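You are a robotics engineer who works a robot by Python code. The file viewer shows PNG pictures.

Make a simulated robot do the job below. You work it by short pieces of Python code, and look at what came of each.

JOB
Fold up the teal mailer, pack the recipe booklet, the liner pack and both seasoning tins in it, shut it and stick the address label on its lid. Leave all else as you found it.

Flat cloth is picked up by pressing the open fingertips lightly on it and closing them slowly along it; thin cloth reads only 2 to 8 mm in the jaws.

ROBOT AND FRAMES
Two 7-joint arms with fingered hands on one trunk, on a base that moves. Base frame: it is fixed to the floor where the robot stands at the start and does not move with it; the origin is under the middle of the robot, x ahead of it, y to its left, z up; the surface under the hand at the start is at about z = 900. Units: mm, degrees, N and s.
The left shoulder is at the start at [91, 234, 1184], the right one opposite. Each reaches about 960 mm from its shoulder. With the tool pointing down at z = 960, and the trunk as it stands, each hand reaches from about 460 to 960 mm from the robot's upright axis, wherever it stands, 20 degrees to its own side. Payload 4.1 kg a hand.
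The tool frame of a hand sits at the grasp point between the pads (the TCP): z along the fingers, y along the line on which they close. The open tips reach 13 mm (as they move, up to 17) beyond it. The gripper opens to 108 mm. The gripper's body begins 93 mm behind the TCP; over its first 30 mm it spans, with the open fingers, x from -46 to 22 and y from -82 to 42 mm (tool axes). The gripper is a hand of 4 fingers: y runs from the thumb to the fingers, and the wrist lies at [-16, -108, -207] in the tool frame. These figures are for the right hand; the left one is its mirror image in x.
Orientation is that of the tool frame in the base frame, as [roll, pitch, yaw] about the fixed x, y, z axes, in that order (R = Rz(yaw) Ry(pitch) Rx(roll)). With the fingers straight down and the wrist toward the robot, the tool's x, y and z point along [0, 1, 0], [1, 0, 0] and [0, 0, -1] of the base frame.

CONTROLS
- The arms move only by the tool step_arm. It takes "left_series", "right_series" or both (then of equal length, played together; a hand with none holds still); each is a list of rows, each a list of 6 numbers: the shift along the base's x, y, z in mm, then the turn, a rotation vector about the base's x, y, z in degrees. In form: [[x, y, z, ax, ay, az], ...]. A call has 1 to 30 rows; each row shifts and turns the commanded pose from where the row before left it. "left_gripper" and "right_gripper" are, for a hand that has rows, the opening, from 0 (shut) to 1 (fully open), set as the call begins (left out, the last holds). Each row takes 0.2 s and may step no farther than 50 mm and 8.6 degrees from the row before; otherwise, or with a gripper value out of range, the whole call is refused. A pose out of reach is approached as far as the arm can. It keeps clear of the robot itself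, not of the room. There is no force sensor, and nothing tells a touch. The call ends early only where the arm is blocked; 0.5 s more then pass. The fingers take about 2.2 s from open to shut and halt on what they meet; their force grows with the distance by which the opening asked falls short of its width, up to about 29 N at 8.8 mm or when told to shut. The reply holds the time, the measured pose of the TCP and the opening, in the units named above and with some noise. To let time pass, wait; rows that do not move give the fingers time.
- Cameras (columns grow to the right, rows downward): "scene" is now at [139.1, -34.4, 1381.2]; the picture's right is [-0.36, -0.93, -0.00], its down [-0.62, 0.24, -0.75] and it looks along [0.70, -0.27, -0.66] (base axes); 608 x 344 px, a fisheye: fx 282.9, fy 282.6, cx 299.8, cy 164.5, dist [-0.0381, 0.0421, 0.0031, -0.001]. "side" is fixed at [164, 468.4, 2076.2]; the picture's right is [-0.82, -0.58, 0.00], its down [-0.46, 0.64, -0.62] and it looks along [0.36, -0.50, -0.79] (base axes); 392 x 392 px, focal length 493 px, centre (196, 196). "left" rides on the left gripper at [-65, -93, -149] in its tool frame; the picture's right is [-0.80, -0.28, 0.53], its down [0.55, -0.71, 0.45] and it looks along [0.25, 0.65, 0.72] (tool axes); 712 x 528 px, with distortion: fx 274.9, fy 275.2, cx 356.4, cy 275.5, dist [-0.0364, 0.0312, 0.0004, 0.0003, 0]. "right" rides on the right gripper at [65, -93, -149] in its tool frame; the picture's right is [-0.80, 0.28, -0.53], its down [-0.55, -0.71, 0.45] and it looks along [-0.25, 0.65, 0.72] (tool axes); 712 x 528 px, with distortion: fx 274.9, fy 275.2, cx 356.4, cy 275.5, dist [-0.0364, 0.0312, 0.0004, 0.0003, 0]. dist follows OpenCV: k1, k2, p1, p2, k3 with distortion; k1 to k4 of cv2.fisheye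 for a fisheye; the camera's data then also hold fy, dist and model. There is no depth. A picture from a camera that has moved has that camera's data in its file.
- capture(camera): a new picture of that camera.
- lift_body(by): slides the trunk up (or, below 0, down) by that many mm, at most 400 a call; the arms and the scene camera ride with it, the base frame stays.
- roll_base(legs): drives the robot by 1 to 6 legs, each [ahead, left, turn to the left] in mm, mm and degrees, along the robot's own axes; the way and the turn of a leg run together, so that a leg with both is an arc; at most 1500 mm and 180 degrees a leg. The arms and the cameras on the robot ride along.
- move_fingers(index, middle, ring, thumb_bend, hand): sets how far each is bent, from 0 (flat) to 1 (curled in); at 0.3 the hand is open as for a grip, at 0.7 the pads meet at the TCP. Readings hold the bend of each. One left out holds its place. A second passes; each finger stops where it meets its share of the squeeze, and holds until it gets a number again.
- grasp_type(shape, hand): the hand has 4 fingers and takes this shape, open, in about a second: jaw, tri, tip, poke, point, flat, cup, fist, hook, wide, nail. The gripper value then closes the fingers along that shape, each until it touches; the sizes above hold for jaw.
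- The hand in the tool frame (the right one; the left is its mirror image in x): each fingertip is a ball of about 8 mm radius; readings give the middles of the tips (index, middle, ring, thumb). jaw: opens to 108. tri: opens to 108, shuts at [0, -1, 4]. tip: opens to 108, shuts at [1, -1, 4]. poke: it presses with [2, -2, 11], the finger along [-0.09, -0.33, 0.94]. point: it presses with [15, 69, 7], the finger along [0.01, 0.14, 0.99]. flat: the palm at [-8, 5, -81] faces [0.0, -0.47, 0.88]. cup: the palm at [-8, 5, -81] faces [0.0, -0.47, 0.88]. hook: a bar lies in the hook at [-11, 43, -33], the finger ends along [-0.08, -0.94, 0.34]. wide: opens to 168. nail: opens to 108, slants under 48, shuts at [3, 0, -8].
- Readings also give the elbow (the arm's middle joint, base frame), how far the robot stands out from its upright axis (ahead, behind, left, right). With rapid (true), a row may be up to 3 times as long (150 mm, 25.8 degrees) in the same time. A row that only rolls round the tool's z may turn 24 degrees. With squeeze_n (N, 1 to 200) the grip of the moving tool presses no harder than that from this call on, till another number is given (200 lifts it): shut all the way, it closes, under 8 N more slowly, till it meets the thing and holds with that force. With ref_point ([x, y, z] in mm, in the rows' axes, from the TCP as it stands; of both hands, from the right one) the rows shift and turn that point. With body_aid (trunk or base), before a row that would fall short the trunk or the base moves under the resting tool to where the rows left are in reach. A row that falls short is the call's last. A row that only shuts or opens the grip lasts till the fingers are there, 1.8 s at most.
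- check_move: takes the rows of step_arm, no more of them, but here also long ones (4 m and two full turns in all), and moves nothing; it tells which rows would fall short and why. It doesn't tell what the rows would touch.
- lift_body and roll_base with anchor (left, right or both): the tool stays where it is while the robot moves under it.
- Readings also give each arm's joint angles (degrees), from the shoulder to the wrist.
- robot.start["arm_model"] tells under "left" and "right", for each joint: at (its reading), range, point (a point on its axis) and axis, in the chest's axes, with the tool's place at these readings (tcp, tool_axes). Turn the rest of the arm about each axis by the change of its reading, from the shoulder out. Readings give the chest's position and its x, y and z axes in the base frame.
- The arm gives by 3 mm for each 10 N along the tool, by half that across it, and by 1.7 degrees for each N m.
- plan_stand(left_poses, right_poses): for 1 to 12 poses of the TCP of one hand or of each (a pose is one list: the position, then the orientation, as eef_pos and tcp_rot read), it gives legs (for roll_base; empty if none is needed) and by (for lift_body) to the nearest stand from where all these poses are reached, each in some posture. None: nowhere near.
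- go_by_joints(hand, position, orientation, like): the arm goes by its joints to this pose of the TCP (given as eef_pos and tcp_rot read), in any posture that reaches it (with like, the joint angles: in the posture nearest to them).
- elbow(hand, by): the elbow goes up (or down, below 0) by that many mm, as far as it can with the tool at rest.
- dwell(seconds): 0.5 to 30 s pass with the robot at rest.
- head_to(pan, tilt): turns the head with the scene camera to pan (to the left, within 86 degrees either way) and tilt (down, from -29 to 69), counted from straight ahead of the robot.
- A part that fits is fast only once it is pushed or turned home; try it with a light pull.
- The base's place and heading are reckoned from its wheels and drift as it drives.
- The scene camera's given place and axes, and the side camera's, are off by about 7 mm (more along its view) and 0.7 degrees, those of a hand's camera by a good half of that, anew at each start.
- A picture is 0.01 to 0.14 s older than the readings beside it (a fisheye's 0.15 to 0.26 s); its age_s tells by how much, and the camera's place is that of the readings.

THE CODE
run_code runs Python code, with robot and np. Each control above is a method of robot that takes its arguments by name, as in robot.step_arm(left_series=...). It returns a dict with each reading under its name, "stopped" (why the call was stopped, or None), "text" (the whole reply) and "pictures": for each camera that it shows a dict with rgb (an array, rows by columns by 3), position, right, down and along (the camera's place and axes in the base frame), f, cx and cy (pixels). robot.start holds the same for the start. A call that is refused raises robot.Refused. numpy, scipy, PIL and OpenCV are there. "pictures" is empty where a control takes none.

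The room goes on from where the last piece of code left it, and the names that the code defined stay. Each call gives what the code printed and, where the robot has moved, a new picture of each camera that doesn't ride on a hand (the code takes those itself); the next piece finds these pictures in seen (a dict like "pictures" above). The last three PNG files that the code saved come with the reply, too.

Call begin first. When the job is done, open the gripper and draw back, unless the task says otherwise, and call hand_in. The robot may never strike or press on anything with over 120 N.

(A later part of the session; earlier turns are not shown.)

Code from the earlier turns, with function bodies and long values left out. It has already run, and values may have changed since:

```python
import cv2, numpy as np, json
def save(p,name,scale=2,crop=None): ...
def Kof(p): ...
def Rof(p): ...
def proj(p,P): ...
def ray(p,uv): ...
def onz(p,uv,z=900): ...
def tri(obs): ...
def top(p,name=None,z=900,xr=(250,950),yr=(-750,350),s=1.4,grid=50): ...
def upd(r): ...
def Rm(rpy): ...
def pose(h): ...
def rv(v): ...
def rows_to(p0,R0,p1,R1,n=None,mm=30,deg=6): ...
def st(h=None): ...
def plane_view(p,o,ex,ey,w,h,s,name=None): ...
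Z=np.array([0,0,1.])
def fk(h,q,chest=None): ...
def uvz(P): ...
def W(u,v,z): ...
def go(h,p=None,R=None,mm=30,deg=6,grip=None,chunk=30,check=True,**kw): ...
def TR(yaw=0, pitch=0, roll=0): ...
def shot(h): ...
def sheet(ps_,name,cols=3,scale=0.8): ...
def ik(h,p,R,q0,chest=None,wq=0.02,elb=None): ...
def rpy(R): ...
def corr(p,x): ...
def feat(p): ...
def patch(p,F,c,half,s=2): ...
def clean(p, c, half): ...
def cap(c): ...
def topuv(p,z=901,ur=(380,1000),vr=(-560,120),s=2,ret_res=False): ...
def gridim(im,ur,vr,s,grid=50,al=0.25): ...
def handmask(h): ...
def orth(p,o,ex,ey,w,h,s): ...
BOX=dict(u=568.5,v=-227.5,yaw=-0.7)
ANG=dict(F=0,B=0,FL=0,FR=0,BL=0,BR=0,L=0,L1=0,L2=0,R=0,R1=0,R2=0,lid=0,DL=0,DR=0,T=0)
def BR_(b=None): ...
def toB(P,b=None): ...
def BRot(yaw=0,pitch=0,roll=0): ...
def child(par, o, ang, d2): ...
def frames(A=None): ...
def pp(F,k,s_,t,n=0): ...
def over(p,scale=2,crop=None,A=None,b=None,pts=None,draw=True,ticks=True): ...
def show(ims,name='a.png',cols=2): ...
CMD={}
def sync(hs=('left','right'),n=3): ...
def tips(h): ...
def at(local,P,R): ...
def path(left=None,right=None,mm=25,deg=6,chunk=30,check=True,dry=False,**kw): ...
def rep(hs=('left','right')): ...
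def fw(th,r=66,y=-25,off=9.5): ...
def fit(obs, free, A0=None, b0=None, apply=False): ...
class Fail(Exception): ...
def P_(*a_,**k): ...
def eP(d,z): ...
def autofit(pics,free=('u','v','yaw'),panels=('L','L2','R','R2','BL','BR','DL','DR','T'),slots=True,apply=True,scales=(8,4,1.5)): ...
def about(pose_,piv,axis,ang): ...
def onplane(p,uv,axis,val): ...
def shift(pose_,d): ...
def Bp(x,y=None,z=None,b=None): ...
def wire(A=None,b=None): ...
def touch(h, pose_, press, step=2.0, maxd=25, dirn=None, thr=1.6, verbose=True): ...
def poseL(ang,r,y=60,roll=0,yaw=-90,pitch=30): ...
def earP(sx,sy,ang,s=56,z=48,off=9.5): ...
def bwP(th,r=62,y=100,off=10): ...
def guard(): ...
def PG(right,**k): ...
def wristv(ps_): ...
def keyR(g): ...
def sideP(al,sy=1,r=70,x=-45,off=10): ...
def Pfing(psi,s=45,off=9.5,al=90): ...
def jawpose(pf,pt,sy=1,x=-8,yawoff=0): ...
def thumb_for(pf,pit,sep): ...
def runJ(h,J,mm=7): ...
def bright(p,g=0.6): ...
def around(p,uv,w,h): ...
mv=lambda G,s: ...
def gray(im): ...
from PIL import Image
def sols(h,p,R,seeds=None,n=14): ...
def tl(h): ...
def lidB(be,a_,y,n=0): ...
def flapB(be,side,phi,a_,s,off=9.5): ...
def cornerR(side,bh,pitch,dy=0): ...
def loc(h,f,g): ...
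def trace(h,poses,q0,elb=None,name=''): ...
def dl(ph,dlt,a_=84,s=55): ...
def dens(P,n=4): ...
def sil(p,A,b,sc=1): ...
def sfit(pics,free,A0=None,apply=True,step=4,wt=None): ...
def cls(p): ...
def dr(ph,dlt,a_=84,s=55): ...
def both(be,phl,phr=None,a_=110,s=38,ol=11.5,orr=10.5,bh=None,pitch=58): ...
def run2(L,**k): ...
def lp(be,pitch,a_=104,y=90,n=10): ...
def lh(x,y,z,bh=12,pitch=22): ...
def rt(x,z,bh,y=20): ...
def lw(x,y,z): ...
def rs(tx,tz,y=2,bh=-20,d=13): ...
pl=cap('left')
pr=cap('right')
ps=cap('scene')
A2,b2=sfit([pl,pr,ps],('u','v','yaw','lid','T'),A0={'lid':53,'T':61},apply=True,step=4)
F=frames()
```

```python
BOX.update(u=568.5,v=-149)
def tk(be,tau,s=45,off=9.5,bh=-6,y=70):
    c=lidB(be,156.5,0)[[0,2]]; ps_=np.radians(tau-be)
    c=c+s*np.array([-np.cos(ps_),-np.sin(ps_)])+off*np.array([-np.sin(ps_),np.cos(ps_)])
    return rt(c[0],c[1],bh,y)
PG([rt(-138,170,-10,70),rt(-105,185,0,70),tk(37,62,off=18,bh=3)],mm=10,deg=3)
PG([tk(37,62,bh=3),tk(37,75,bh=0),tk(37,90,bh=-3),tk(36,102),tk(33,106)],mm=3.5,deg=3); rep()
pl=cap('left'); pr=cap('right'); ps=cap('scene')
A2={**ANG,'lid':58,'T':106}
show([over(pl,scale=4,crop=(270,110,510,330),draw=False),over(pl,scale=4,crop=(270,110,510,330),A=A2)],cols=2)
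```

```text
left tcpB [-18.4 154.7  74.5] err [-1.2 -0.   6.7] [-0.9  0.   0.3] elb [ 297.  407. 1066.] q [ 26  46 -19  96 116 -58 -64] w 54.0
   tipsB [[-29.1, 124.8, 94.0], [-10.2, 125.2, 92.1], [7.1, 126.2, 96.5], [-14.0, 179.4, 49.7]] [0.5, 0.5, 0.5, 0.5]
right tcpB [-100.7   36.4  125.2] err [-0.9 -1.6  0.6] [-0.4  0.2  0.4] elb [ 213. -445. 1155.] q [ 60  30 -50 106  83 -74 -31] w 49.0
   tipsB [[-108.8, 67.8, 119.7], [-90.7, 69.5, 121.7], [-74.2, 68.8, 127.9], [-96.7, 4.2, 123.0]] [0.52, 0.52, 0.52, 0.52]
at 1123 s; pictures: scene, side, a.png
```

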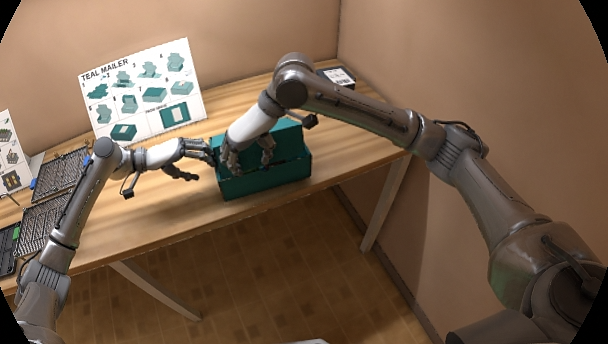

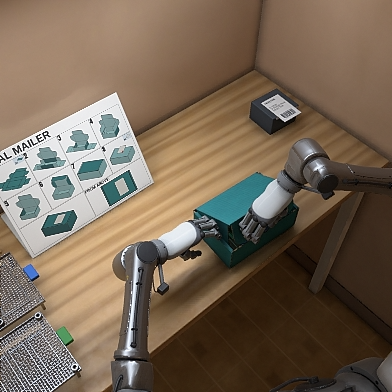

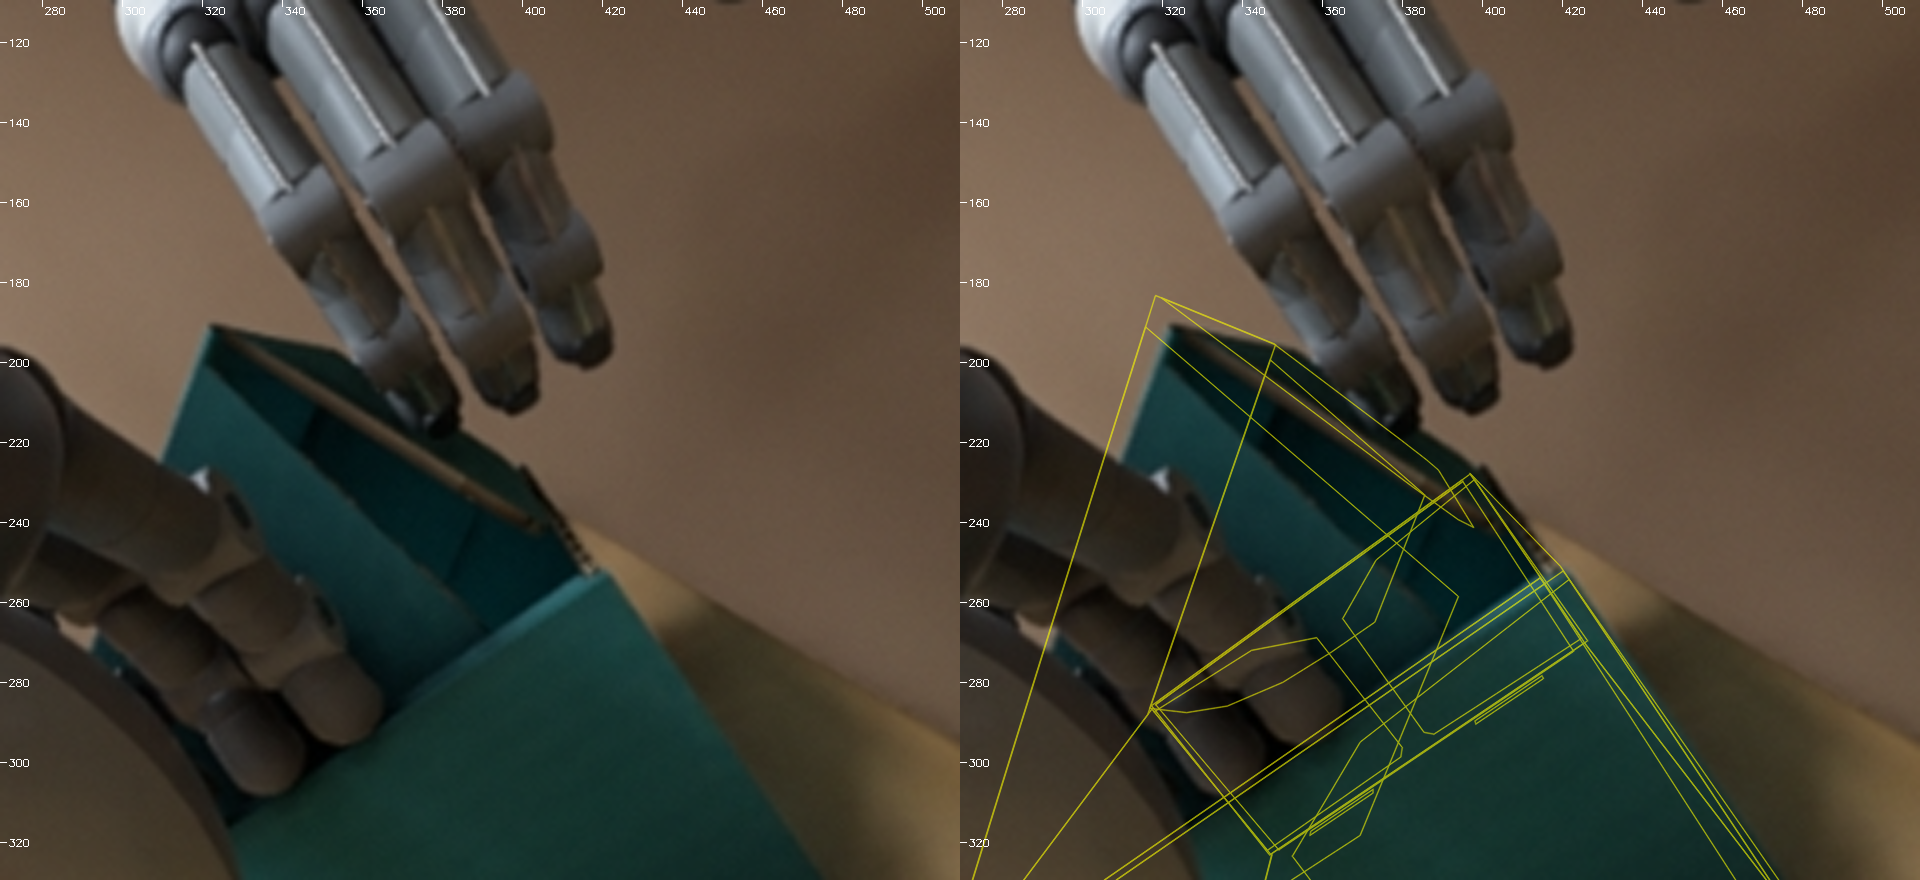

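```python
PG([tk(33,110),tk(30,110)],mm=2,deg=3); rep(('right',))
pl0=cap('left')
PG([tk(26,109)],mm=2.5,deg=3); rep()
pl=cap('left'); pr=cap('right'); ps=cap('scene')
show([over(bright(pl0),scale=5,crop=(290,150,470,310),draw=False),over(bright(pl),scale=5,crop=(290,150,470,310),draw=False),over(ps,scale=5,crop=(180,90,350,230),draw=False),over(bright(pr),scale=1.35,draw=False)],cols=2)
```

```text
right tcpB [-100.7   37.2  115.2] err [-1.6 -0.7  0. ] [-0.4  0.2  0.4] elb [ 210. -445. 1148.] q [ 59  30 -51 105  83 -74 -32] w 49.0
   tipsB [[-108.7, 68.6, 109.7], [-90.6, 70.4, 111.7], [-73.3, 69.8, 118.0], [-96.7, 5.0, 113.0]] [0.52, 0.52, 0.52, 0.52]
left tcpB [-18.7 154.8  74.5] err [-1.4  0.   6.7] [-0.9  0.   0.2] elb [ 297.  407. 1066.] q [ 26  46 -19  96 116 -58 -64] w 53.9
   tipsB [[-29.3, 124.8, 94.0], [-10.3, 124.7, 93.6], [6.9, 126.2, 96.5], [-14.2, 179.4, 49.7]] [0.5, 0.5, 0.5, 0.5]
right tcpB [-102.5   39.3  105.5] err [-0.6  1.3  0.8] [-0.4  0.2  0.4] elb [ 209. -443. 1145.] q [ 58  30 -52 105  82 -73 -32] w 49.0
   tipsB [[-110.5, 70.7, 100.0], [-92.5, 72.4, 102.0], [-76.3, 72.8, 108.6], [-98.5, 7.1, 103.3]] [0.52, 0.52, 0.52, 0.52]
at 1127 s; pictures: scene, side, a.png
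```

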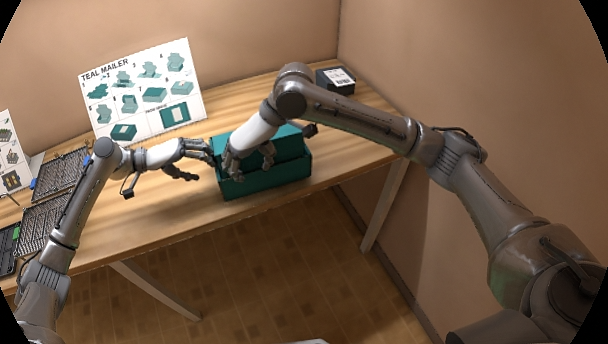

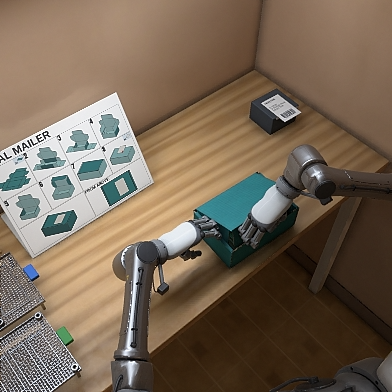

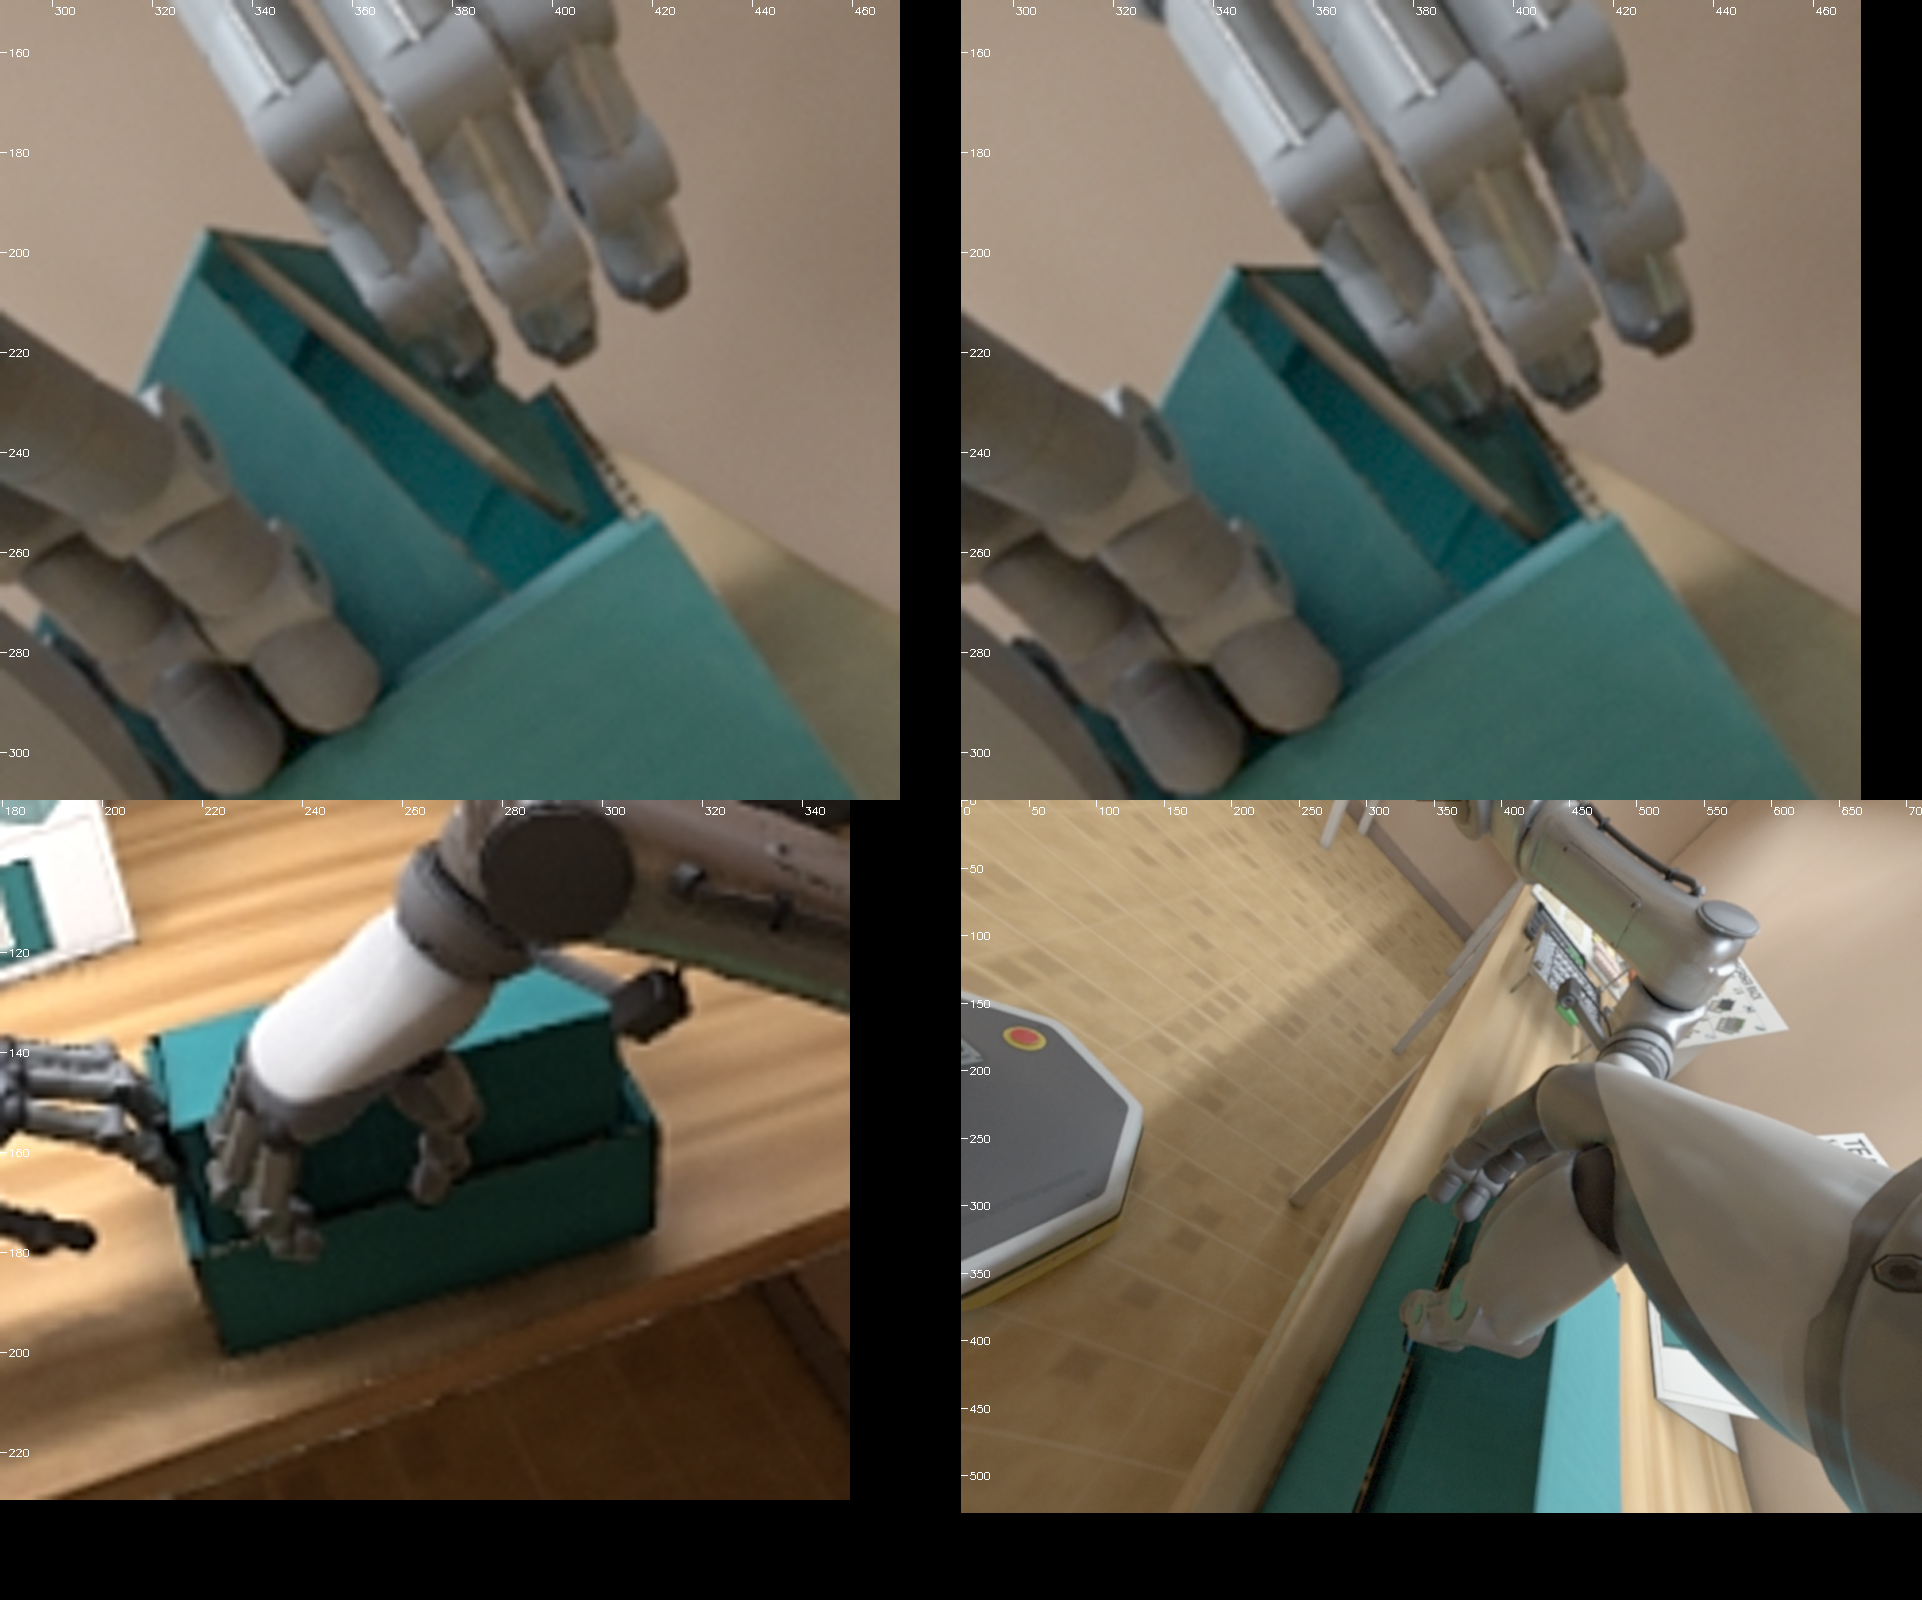

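```python
PG([tk(23.5,107)],mm=2.5,deg=3)
PG([shift(CMD['right'],-BR_()[:,0]*22)],mm=4)
pl0=cap('left')
mR=loc('right','m',0.45)
PG([rt(-102,175,0,50),at(mR,Bp(-45,30,185),BRot(88,12))],mm=12,deg=3); rep()
pl=cap('left'); pr=cap('right'); ps=cap('scene')
A2,b2=sfit([pl,pr,ps],('u','v','yaw','lid'),A0={'lid':69,'T':101},apply=True,step=3)
show([over(bright(pl0),scale=5,crop=(290,150,470,310),draw=False),over(pl,scale=5,crop=(290,150,470,310)),over(ps,scale=5,crop=(180,90,350,230),draw=False),over(pr,scale=1.35)],cols=2)
```

```text
left tcpB [-19.9 154.2  74.4] err [-2.6 -0.5  6.6] [-0.9 -0.1 -0.1] elb [ 297.  407. 1066.] q [ 26  46 -19  96 116 -58 -64] w 53.8
   tipsB [[-30.7, 124.3, 93.9], [-11.6, 123.8, 93.1], [5.5, 125.5, 96.4], [-15.2, 178.9, 49.7]] [0.5, 0.5, 0.5, 0.5]
right tcpB [-56.2  -1.5 181.9] err [-0.1  0.3 -0.3] [-0.3 -0.  -0.1] elb [ 220. -448. 1174.] q [ 62  31 -40  92 100 -77 -41] w 49.0
   tipsB [[-63.4, 30.5, 183.9], [-45.1, 31.4, 184.4], [-28.6, 29.2, 187.9], [-53.8, -32.6, 172.6]] [0.52, 0.52, 0.52, 0.52]
sfit {'u': 567.2, 'v': -148.8, 'yaw': -2.4, 'lid': 69.7}
at 1135 s; pictures: scene, side, a.png
```

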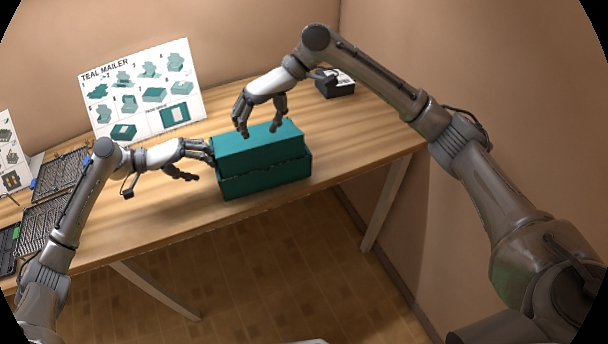

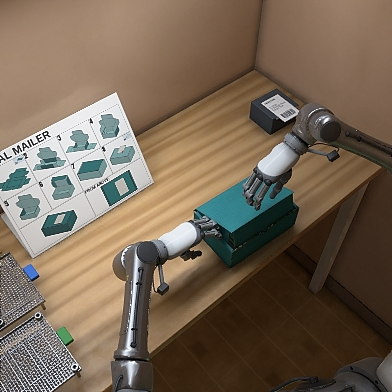

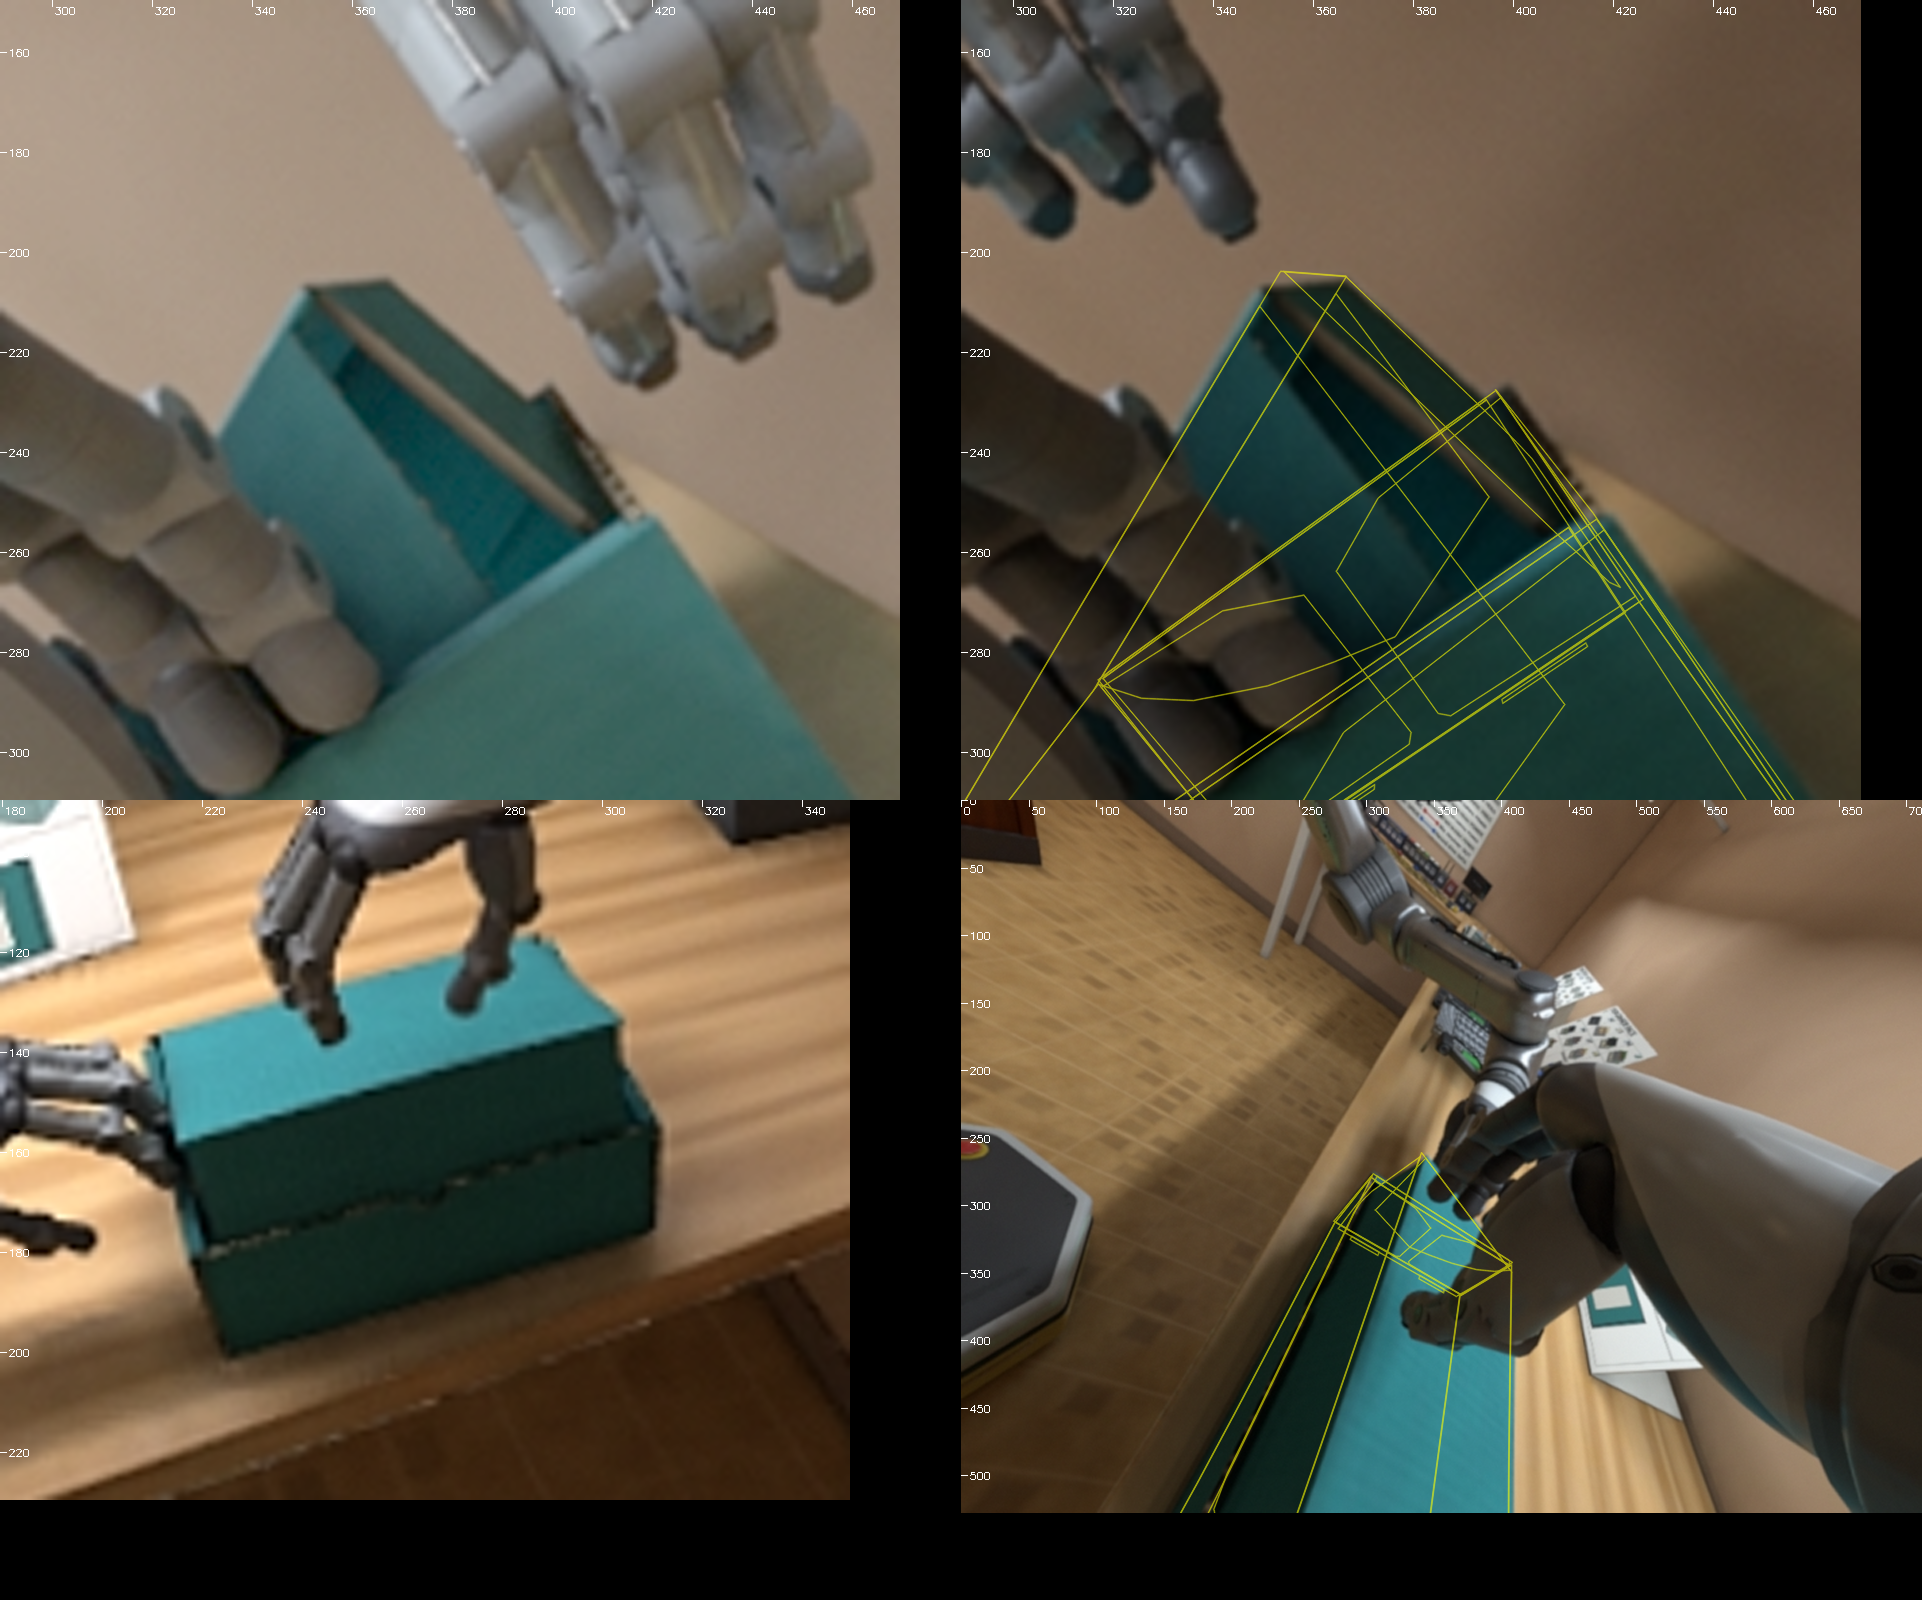

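```python
r=P_(left=[shift(CMD['left'],Z*14),shift(CMD['left'],Z*30+BR_()[:,1]*25)],mm=6)
def pr_(be,n=11,a_=120,y=32): return at(mR,Bp(lidB(be,a_,y,n)),rv(BR_()[:,1]*min(be,12))@BRot(90,0))
PG([pr_(22,n=18),pr_(16),pr_(10),pr_(5)],mm=5,deg=3); rep(('right',))
pl0=cap('left')
PG([pr_(0,n=11)],mm=3,deg=3); rep(('right',))
pl=cap('left'); pr=cap('right'); ps=cap('scene')
show([over(bright(pl0),scale=5,crop=(300,170,480,330),draw=False),over(bright(pl),scale=5,crop=(300,170,480,330),draw=False),over(ps,scale=5,crop=(180,90,350,230),draw=False),over(bright(pr),scale=1.35,draw=False)],cols=2)
```

```text
right tcpB [-47.4   0.2 110.3] err [-0.7  0.2  1.5] [ 0.   0.1 -0.1] elb [ 243. -415. 1173.] q [ 64  26 -48  83  94 -82 -42] w 49.0
   tipsB [[-55.6, 32.0, 107.3], [-37.8, 33.2, 105.1], [-21.0, 32.3, 107.3], [-44.2, -32.0, 107.2]] [0.52, 0.52, 0.52, 0.52]
right tcpB [-49.2   0.   97.6] err [-0.7  0.1  0.1] [-0.4 -0.1 -0.2] elb [ 228. -427. 1161.] q [ 62  28 -49  88  90 -77 -42] w 49.0
   tipsB [[-57.1, 31.8, 93.7], [-39.2, 33.1, 93.1], [-22.6, 32.1, 96.9], [-45.8, -32.2, 95.0]] [0.52, 0.52, 0.52, 0.52]
at 1145 s; pictures: scene, side, a.png
```

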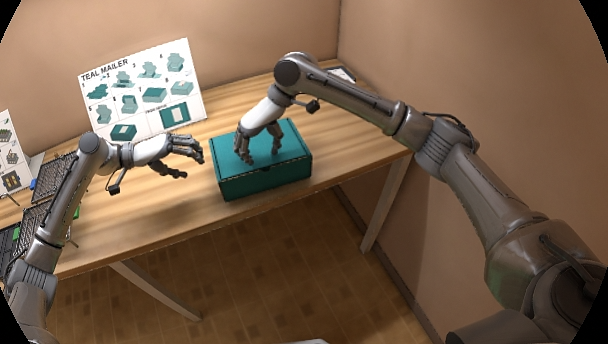

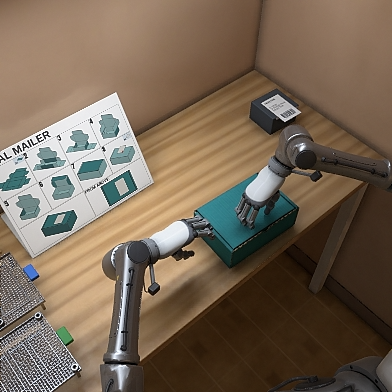

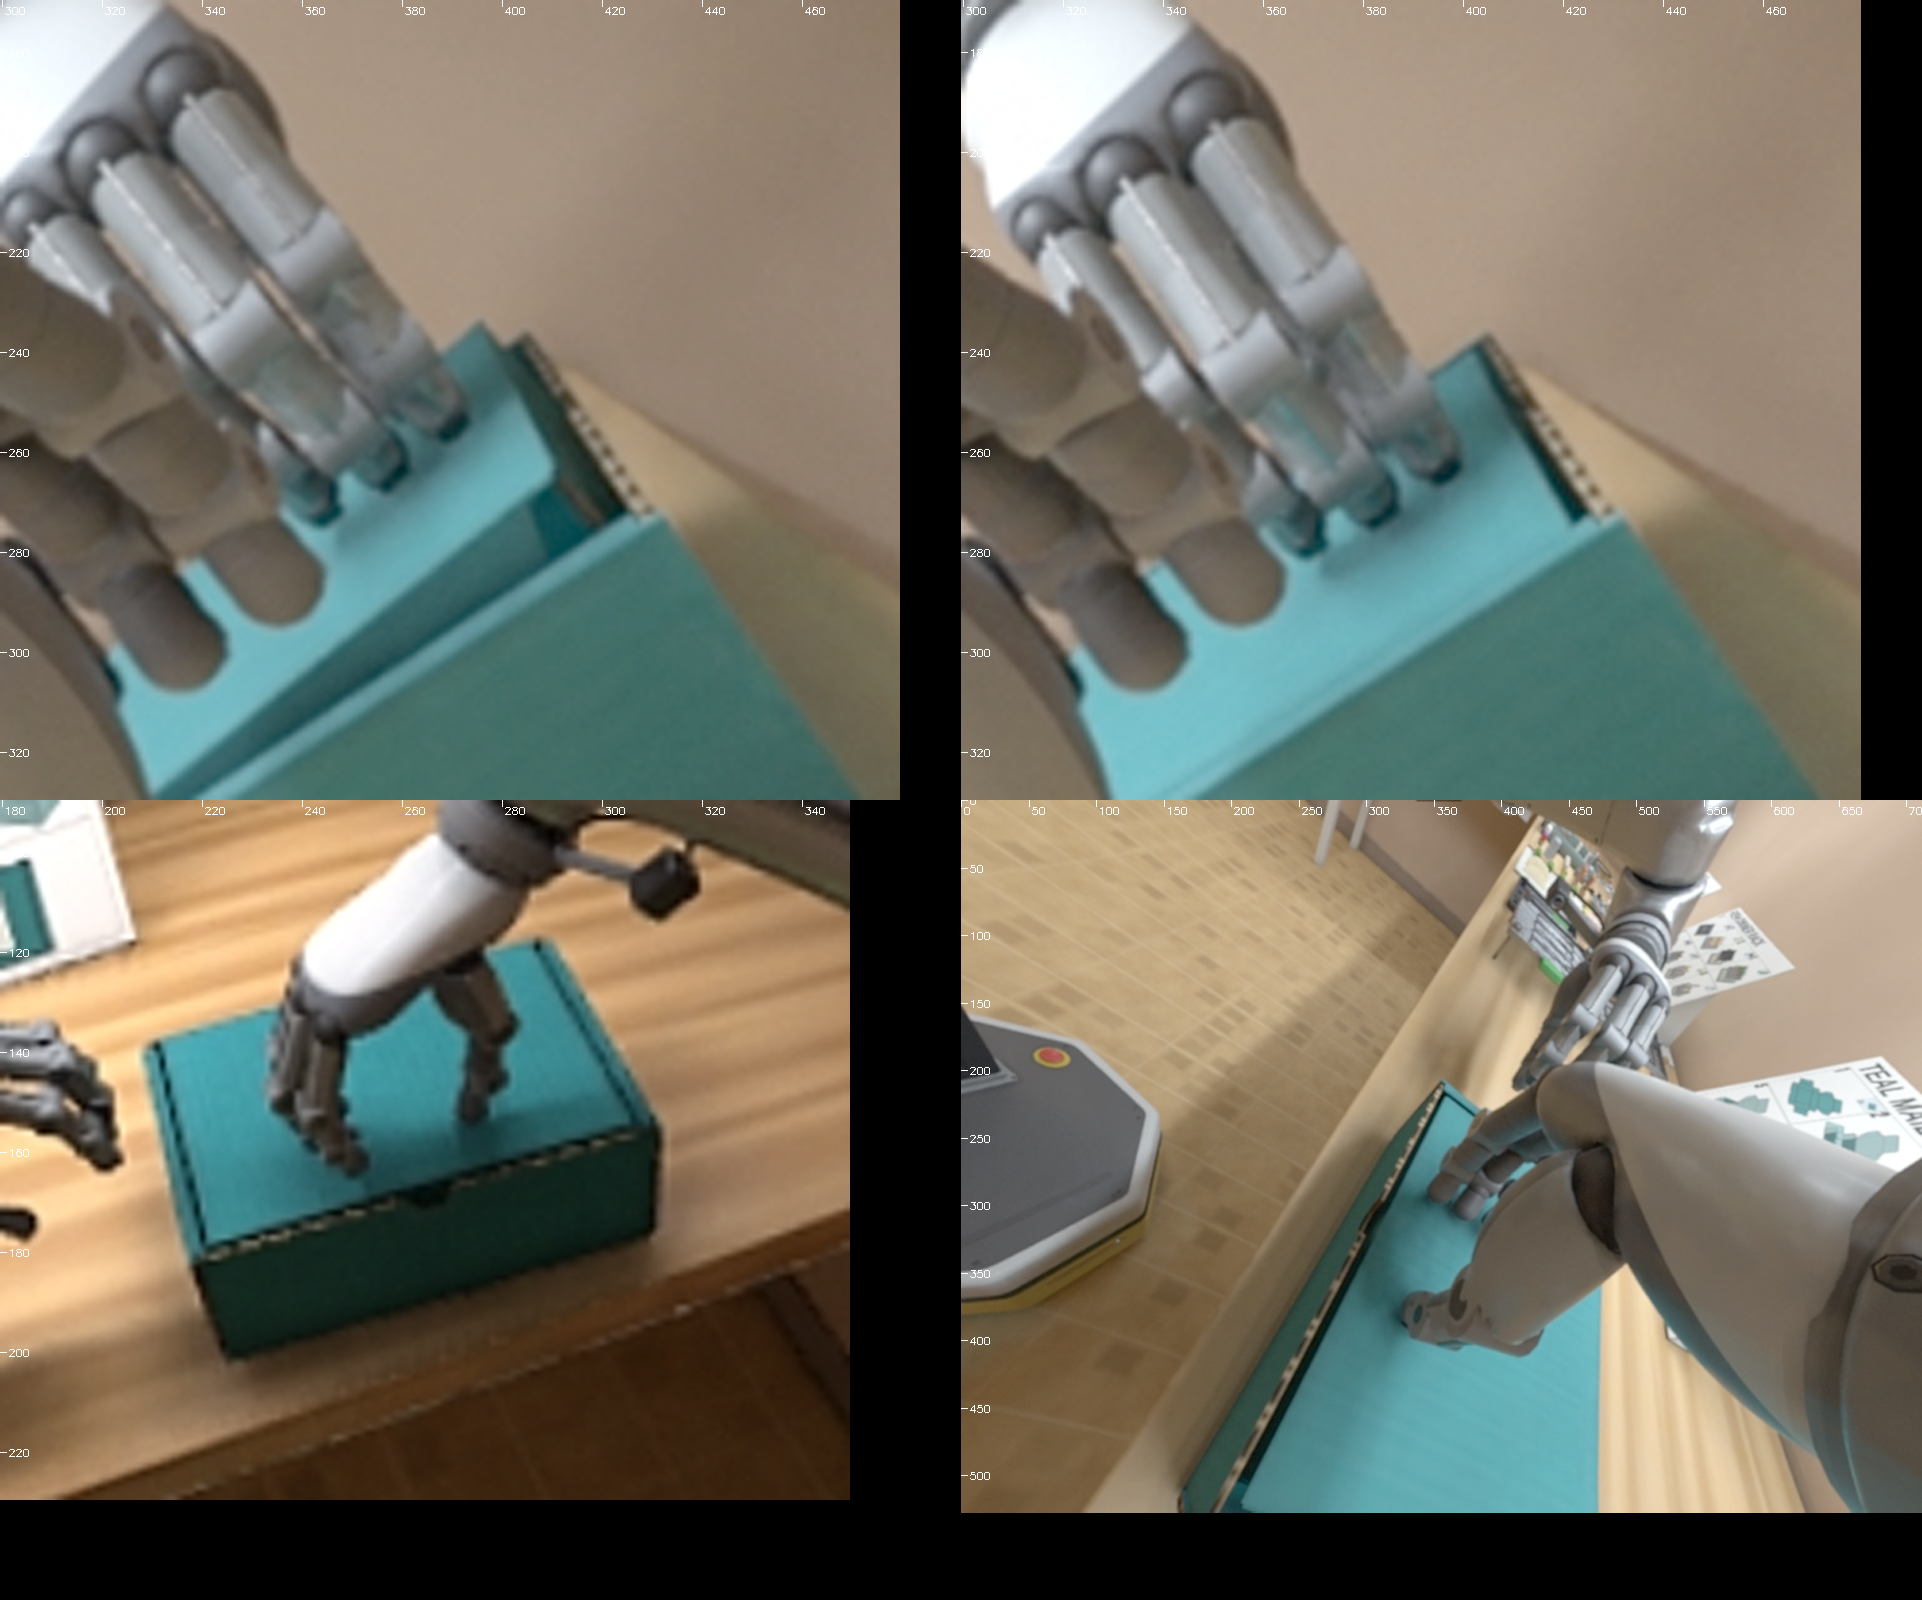

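```python
PG([pr_(0,n=8.5)],mm=2,deg=3); rep(('right',))
pl0=cap('left')
PG([pr_(0,n=25),at(mR,Bp(-30,-40,160),BRot(80,5))],mm=8,deg=3)
r=robot.dwell(seconds=6); upd(r); rep()
pl=cap('left'); pr=cap('right'); ps=cap('scene')
ANG.update(T=90,DL=90,DR=90,lid=91)
A2,b2=sfit([pl,pr,ps],('u','v','yaw'),apply=True,step=3)
show([over(bright(pl0),scale=5,crop=(300,170,480,330),draw=False),over(bright(pl),scale=5,crop=(300,170,480,330),draw=False),over(ps,scale=5,crop=(180,90,350,230),draw=False),over(bright(pr),scale=1.35,draw=False)],cols=2)
```

```text
right tcpB [-50.1   0.2  96.8] err [-1.6  0.2  1.8] [-0.3 -0.1 -0.2] elb [ 228. -427. 1161.] q [ 62  28 -49  88  90 -77 -42] w 48.9
   tipsB [[-58.0, 32.0, 92.9], [-40.1, 33.2, 92.4], [-23.5, 32.3, 96.1], [-46.7, -32.0, 94.2]] [0.52, 0.52, 0.52, 0.52]
left tcpB [-20.4 179.5 100.5] err [-2.3  0.2  2.7] [-0.  -0.1  0.1] elb [ 298.  431. 1086.] q [ 26  50 -17  98 118 -59 -62] w 53.2
   tipsB [[-30.6, 149.1, 119.6], [-11.5, 149.0, 118.8], [5.6, 150.9, 122.0], [-16.3, 204.6, 76.1]] [0.5, 0.5, 0.5, 0.5]
right tcpB [-46.9 -72.5 161.1] err [-1.5 -2.4 -0.1] [-0.3  0.  -0.1] elb [ 196. -482. 1180.] q [ 60  37 -41  94  94 -77 -36] w 48.9
   tipsB [[-49.2, -39.6, 160.0], [-32.1, -42.5, 158.4], [-15.2, -45.5, 163.2], [-49.1, -104.4, 155.7]] [0.52, 0.52, 0.52, 0.52]
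sfit {'u': 566.6, 'v': -148.4, 'yaw': -2.7}
at 1156 s; pictures: scene, side, a.png
```

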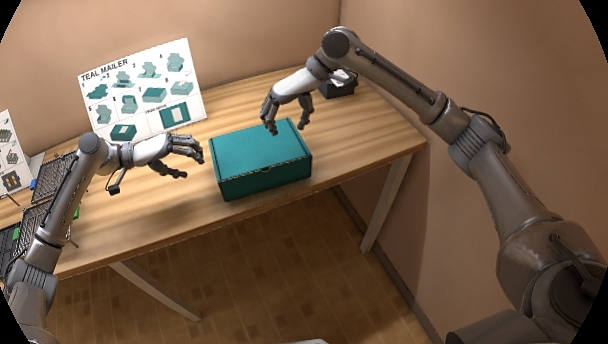

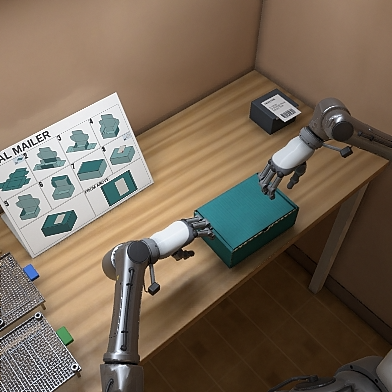

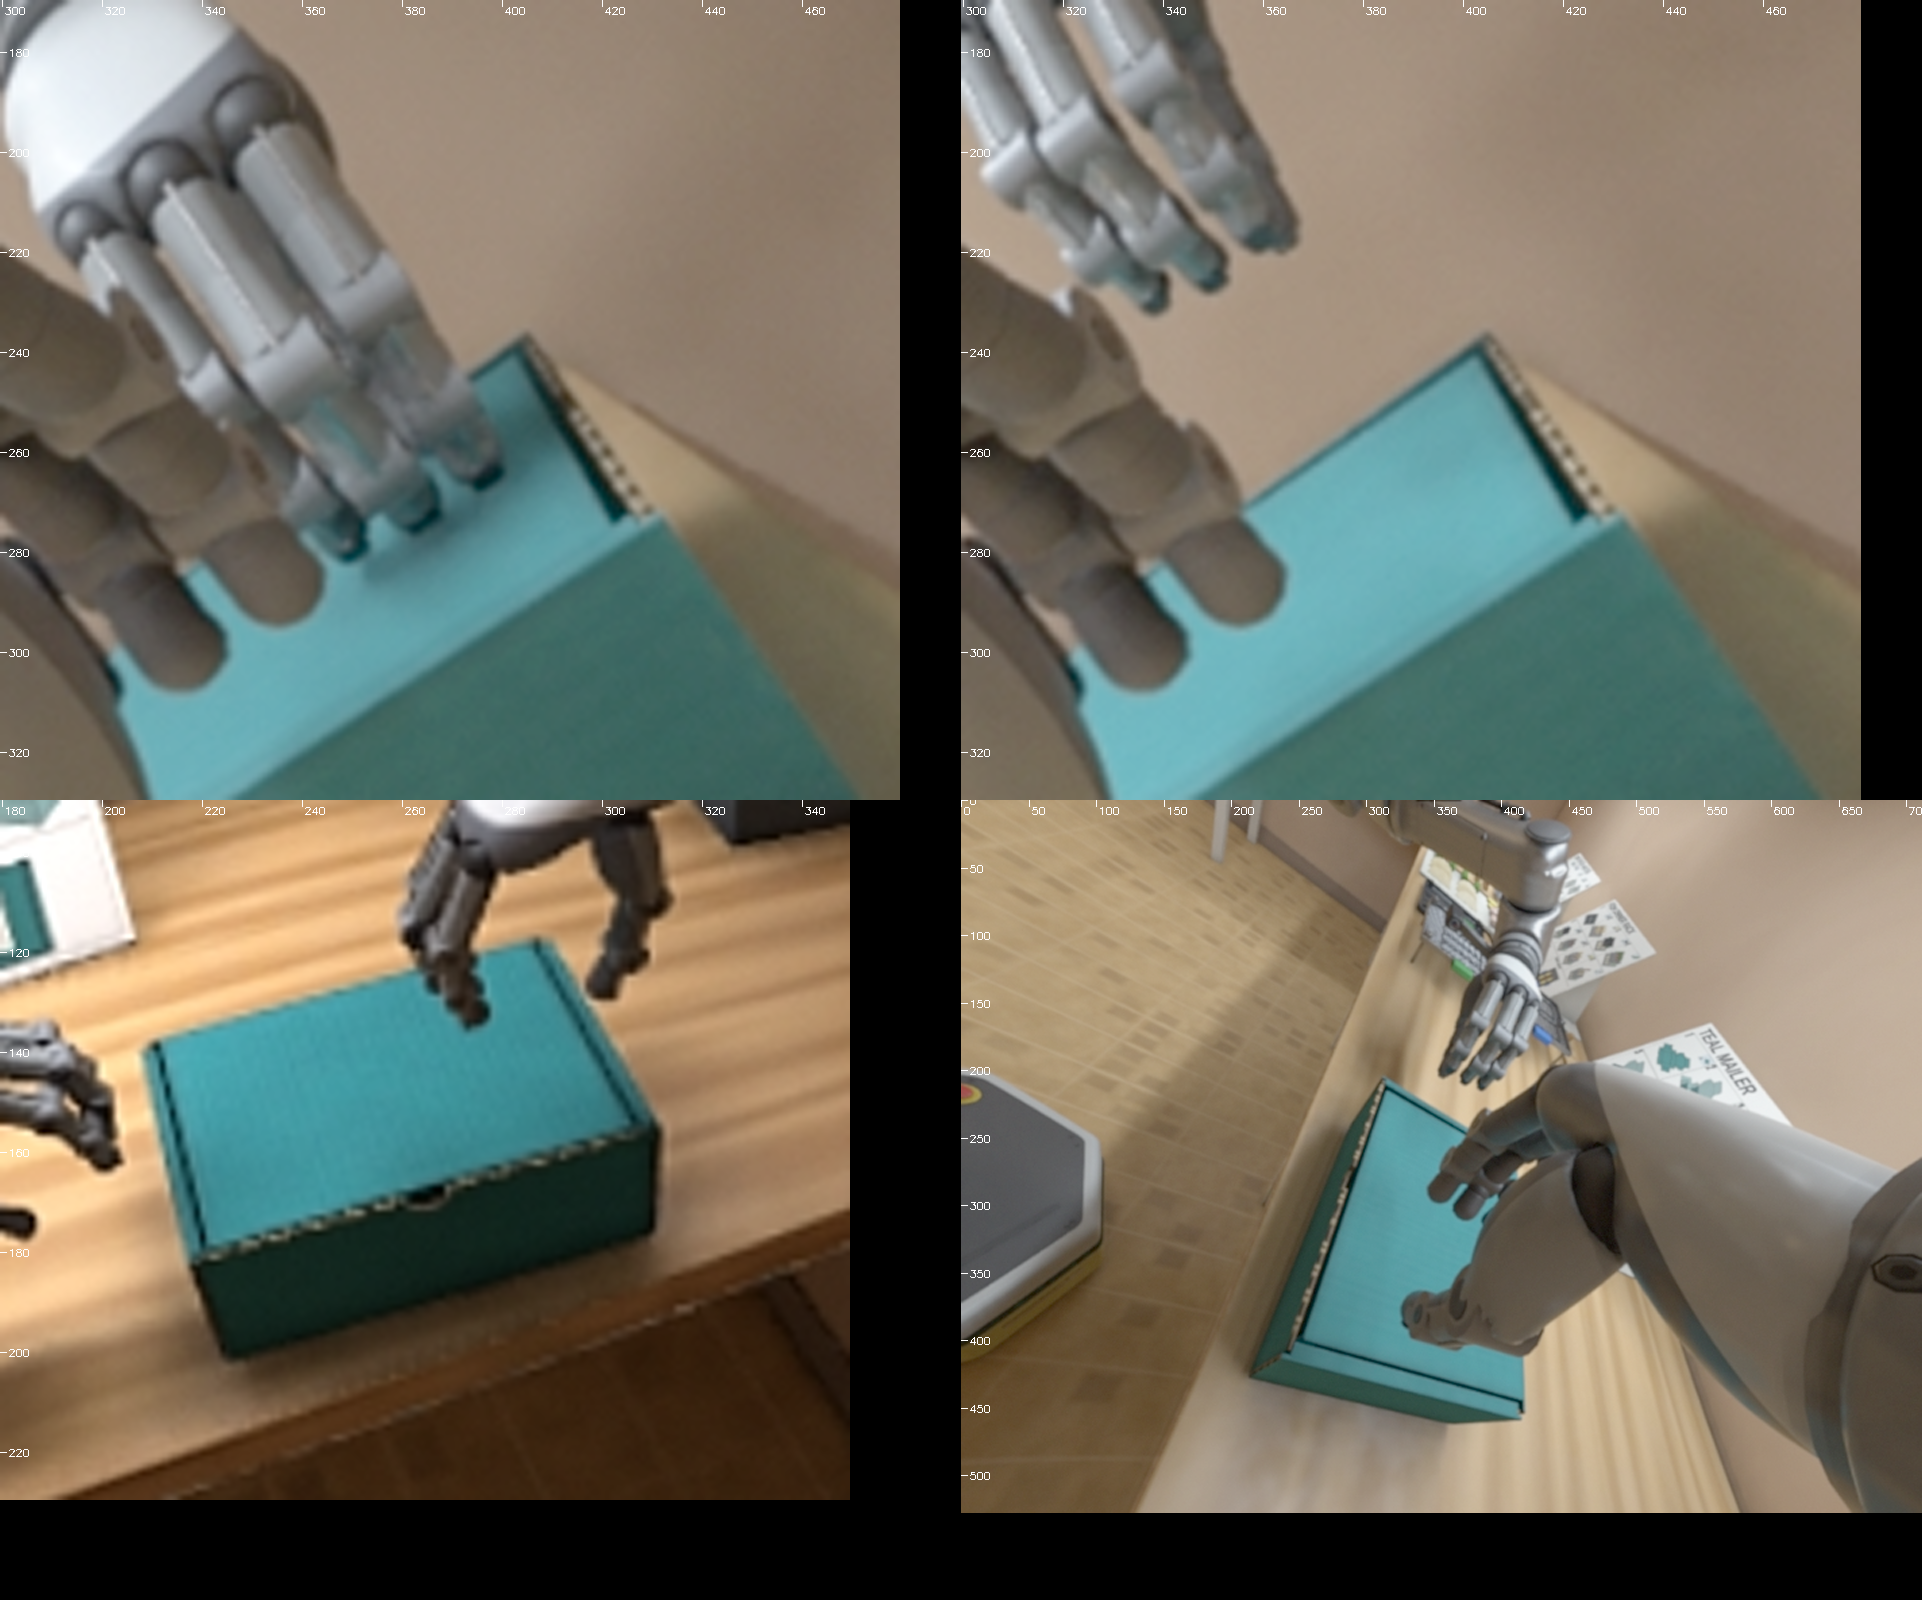

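```python
PG([(W(560,-340,1080),TR(50,10)),(W(660,-470,1050),TR(15,20))],mm=20,deg=4); rep(('right',))
pr1=cap('right')
r=P_(left=[(W(600,90,1060),TR(-70,25)),(W(700,20,1040),TR(-45,30))],mm=20,deg=4); rep(('left',))
pl=cap('left')
Image.fromarray(pr1['rgb']).resize((1424,1056),Image.BICUBIC).save('r.png')
Image.fromarray(pl['rgb']).resize((1424,1056),Image.BICUBIC).save('l.png')
```

```text
right tcpB [ 107.2 -319.3  150.5] err [-1.4 -2.6  0.9] [-0.   0.3  0.2] elb [ 154. -511. 1159.] q [ 53  42 -34  75  64 -46  -4] w 48.9
   tipsB [[134.4, -302.1, 157.7], [140.2, -318.4, 156.2], [144.4, -335.1, 160.8], [80.3, -331.7, 137.0]] [0.52, 0.52, 0.52, 0.52]
left tcpB [123.8 172.3 141.9] err [-1.4 -2.3  2.3] [-0.1  0.1  0. ] elb [ 320.  385. 1071.] q [ 31  45 -27 104  39 -42  18] w 53.2
   tipsB [[142.3, 143.4, 156.5], [154.6, 158.0, 155.7], [164.5, 172.0, 159.2], [104.9, 193.6, 121.2]] [0.5, 0.5, 0.5, 0.5]
at 1167 s; pictures: scene, side, r.png, l.png
```

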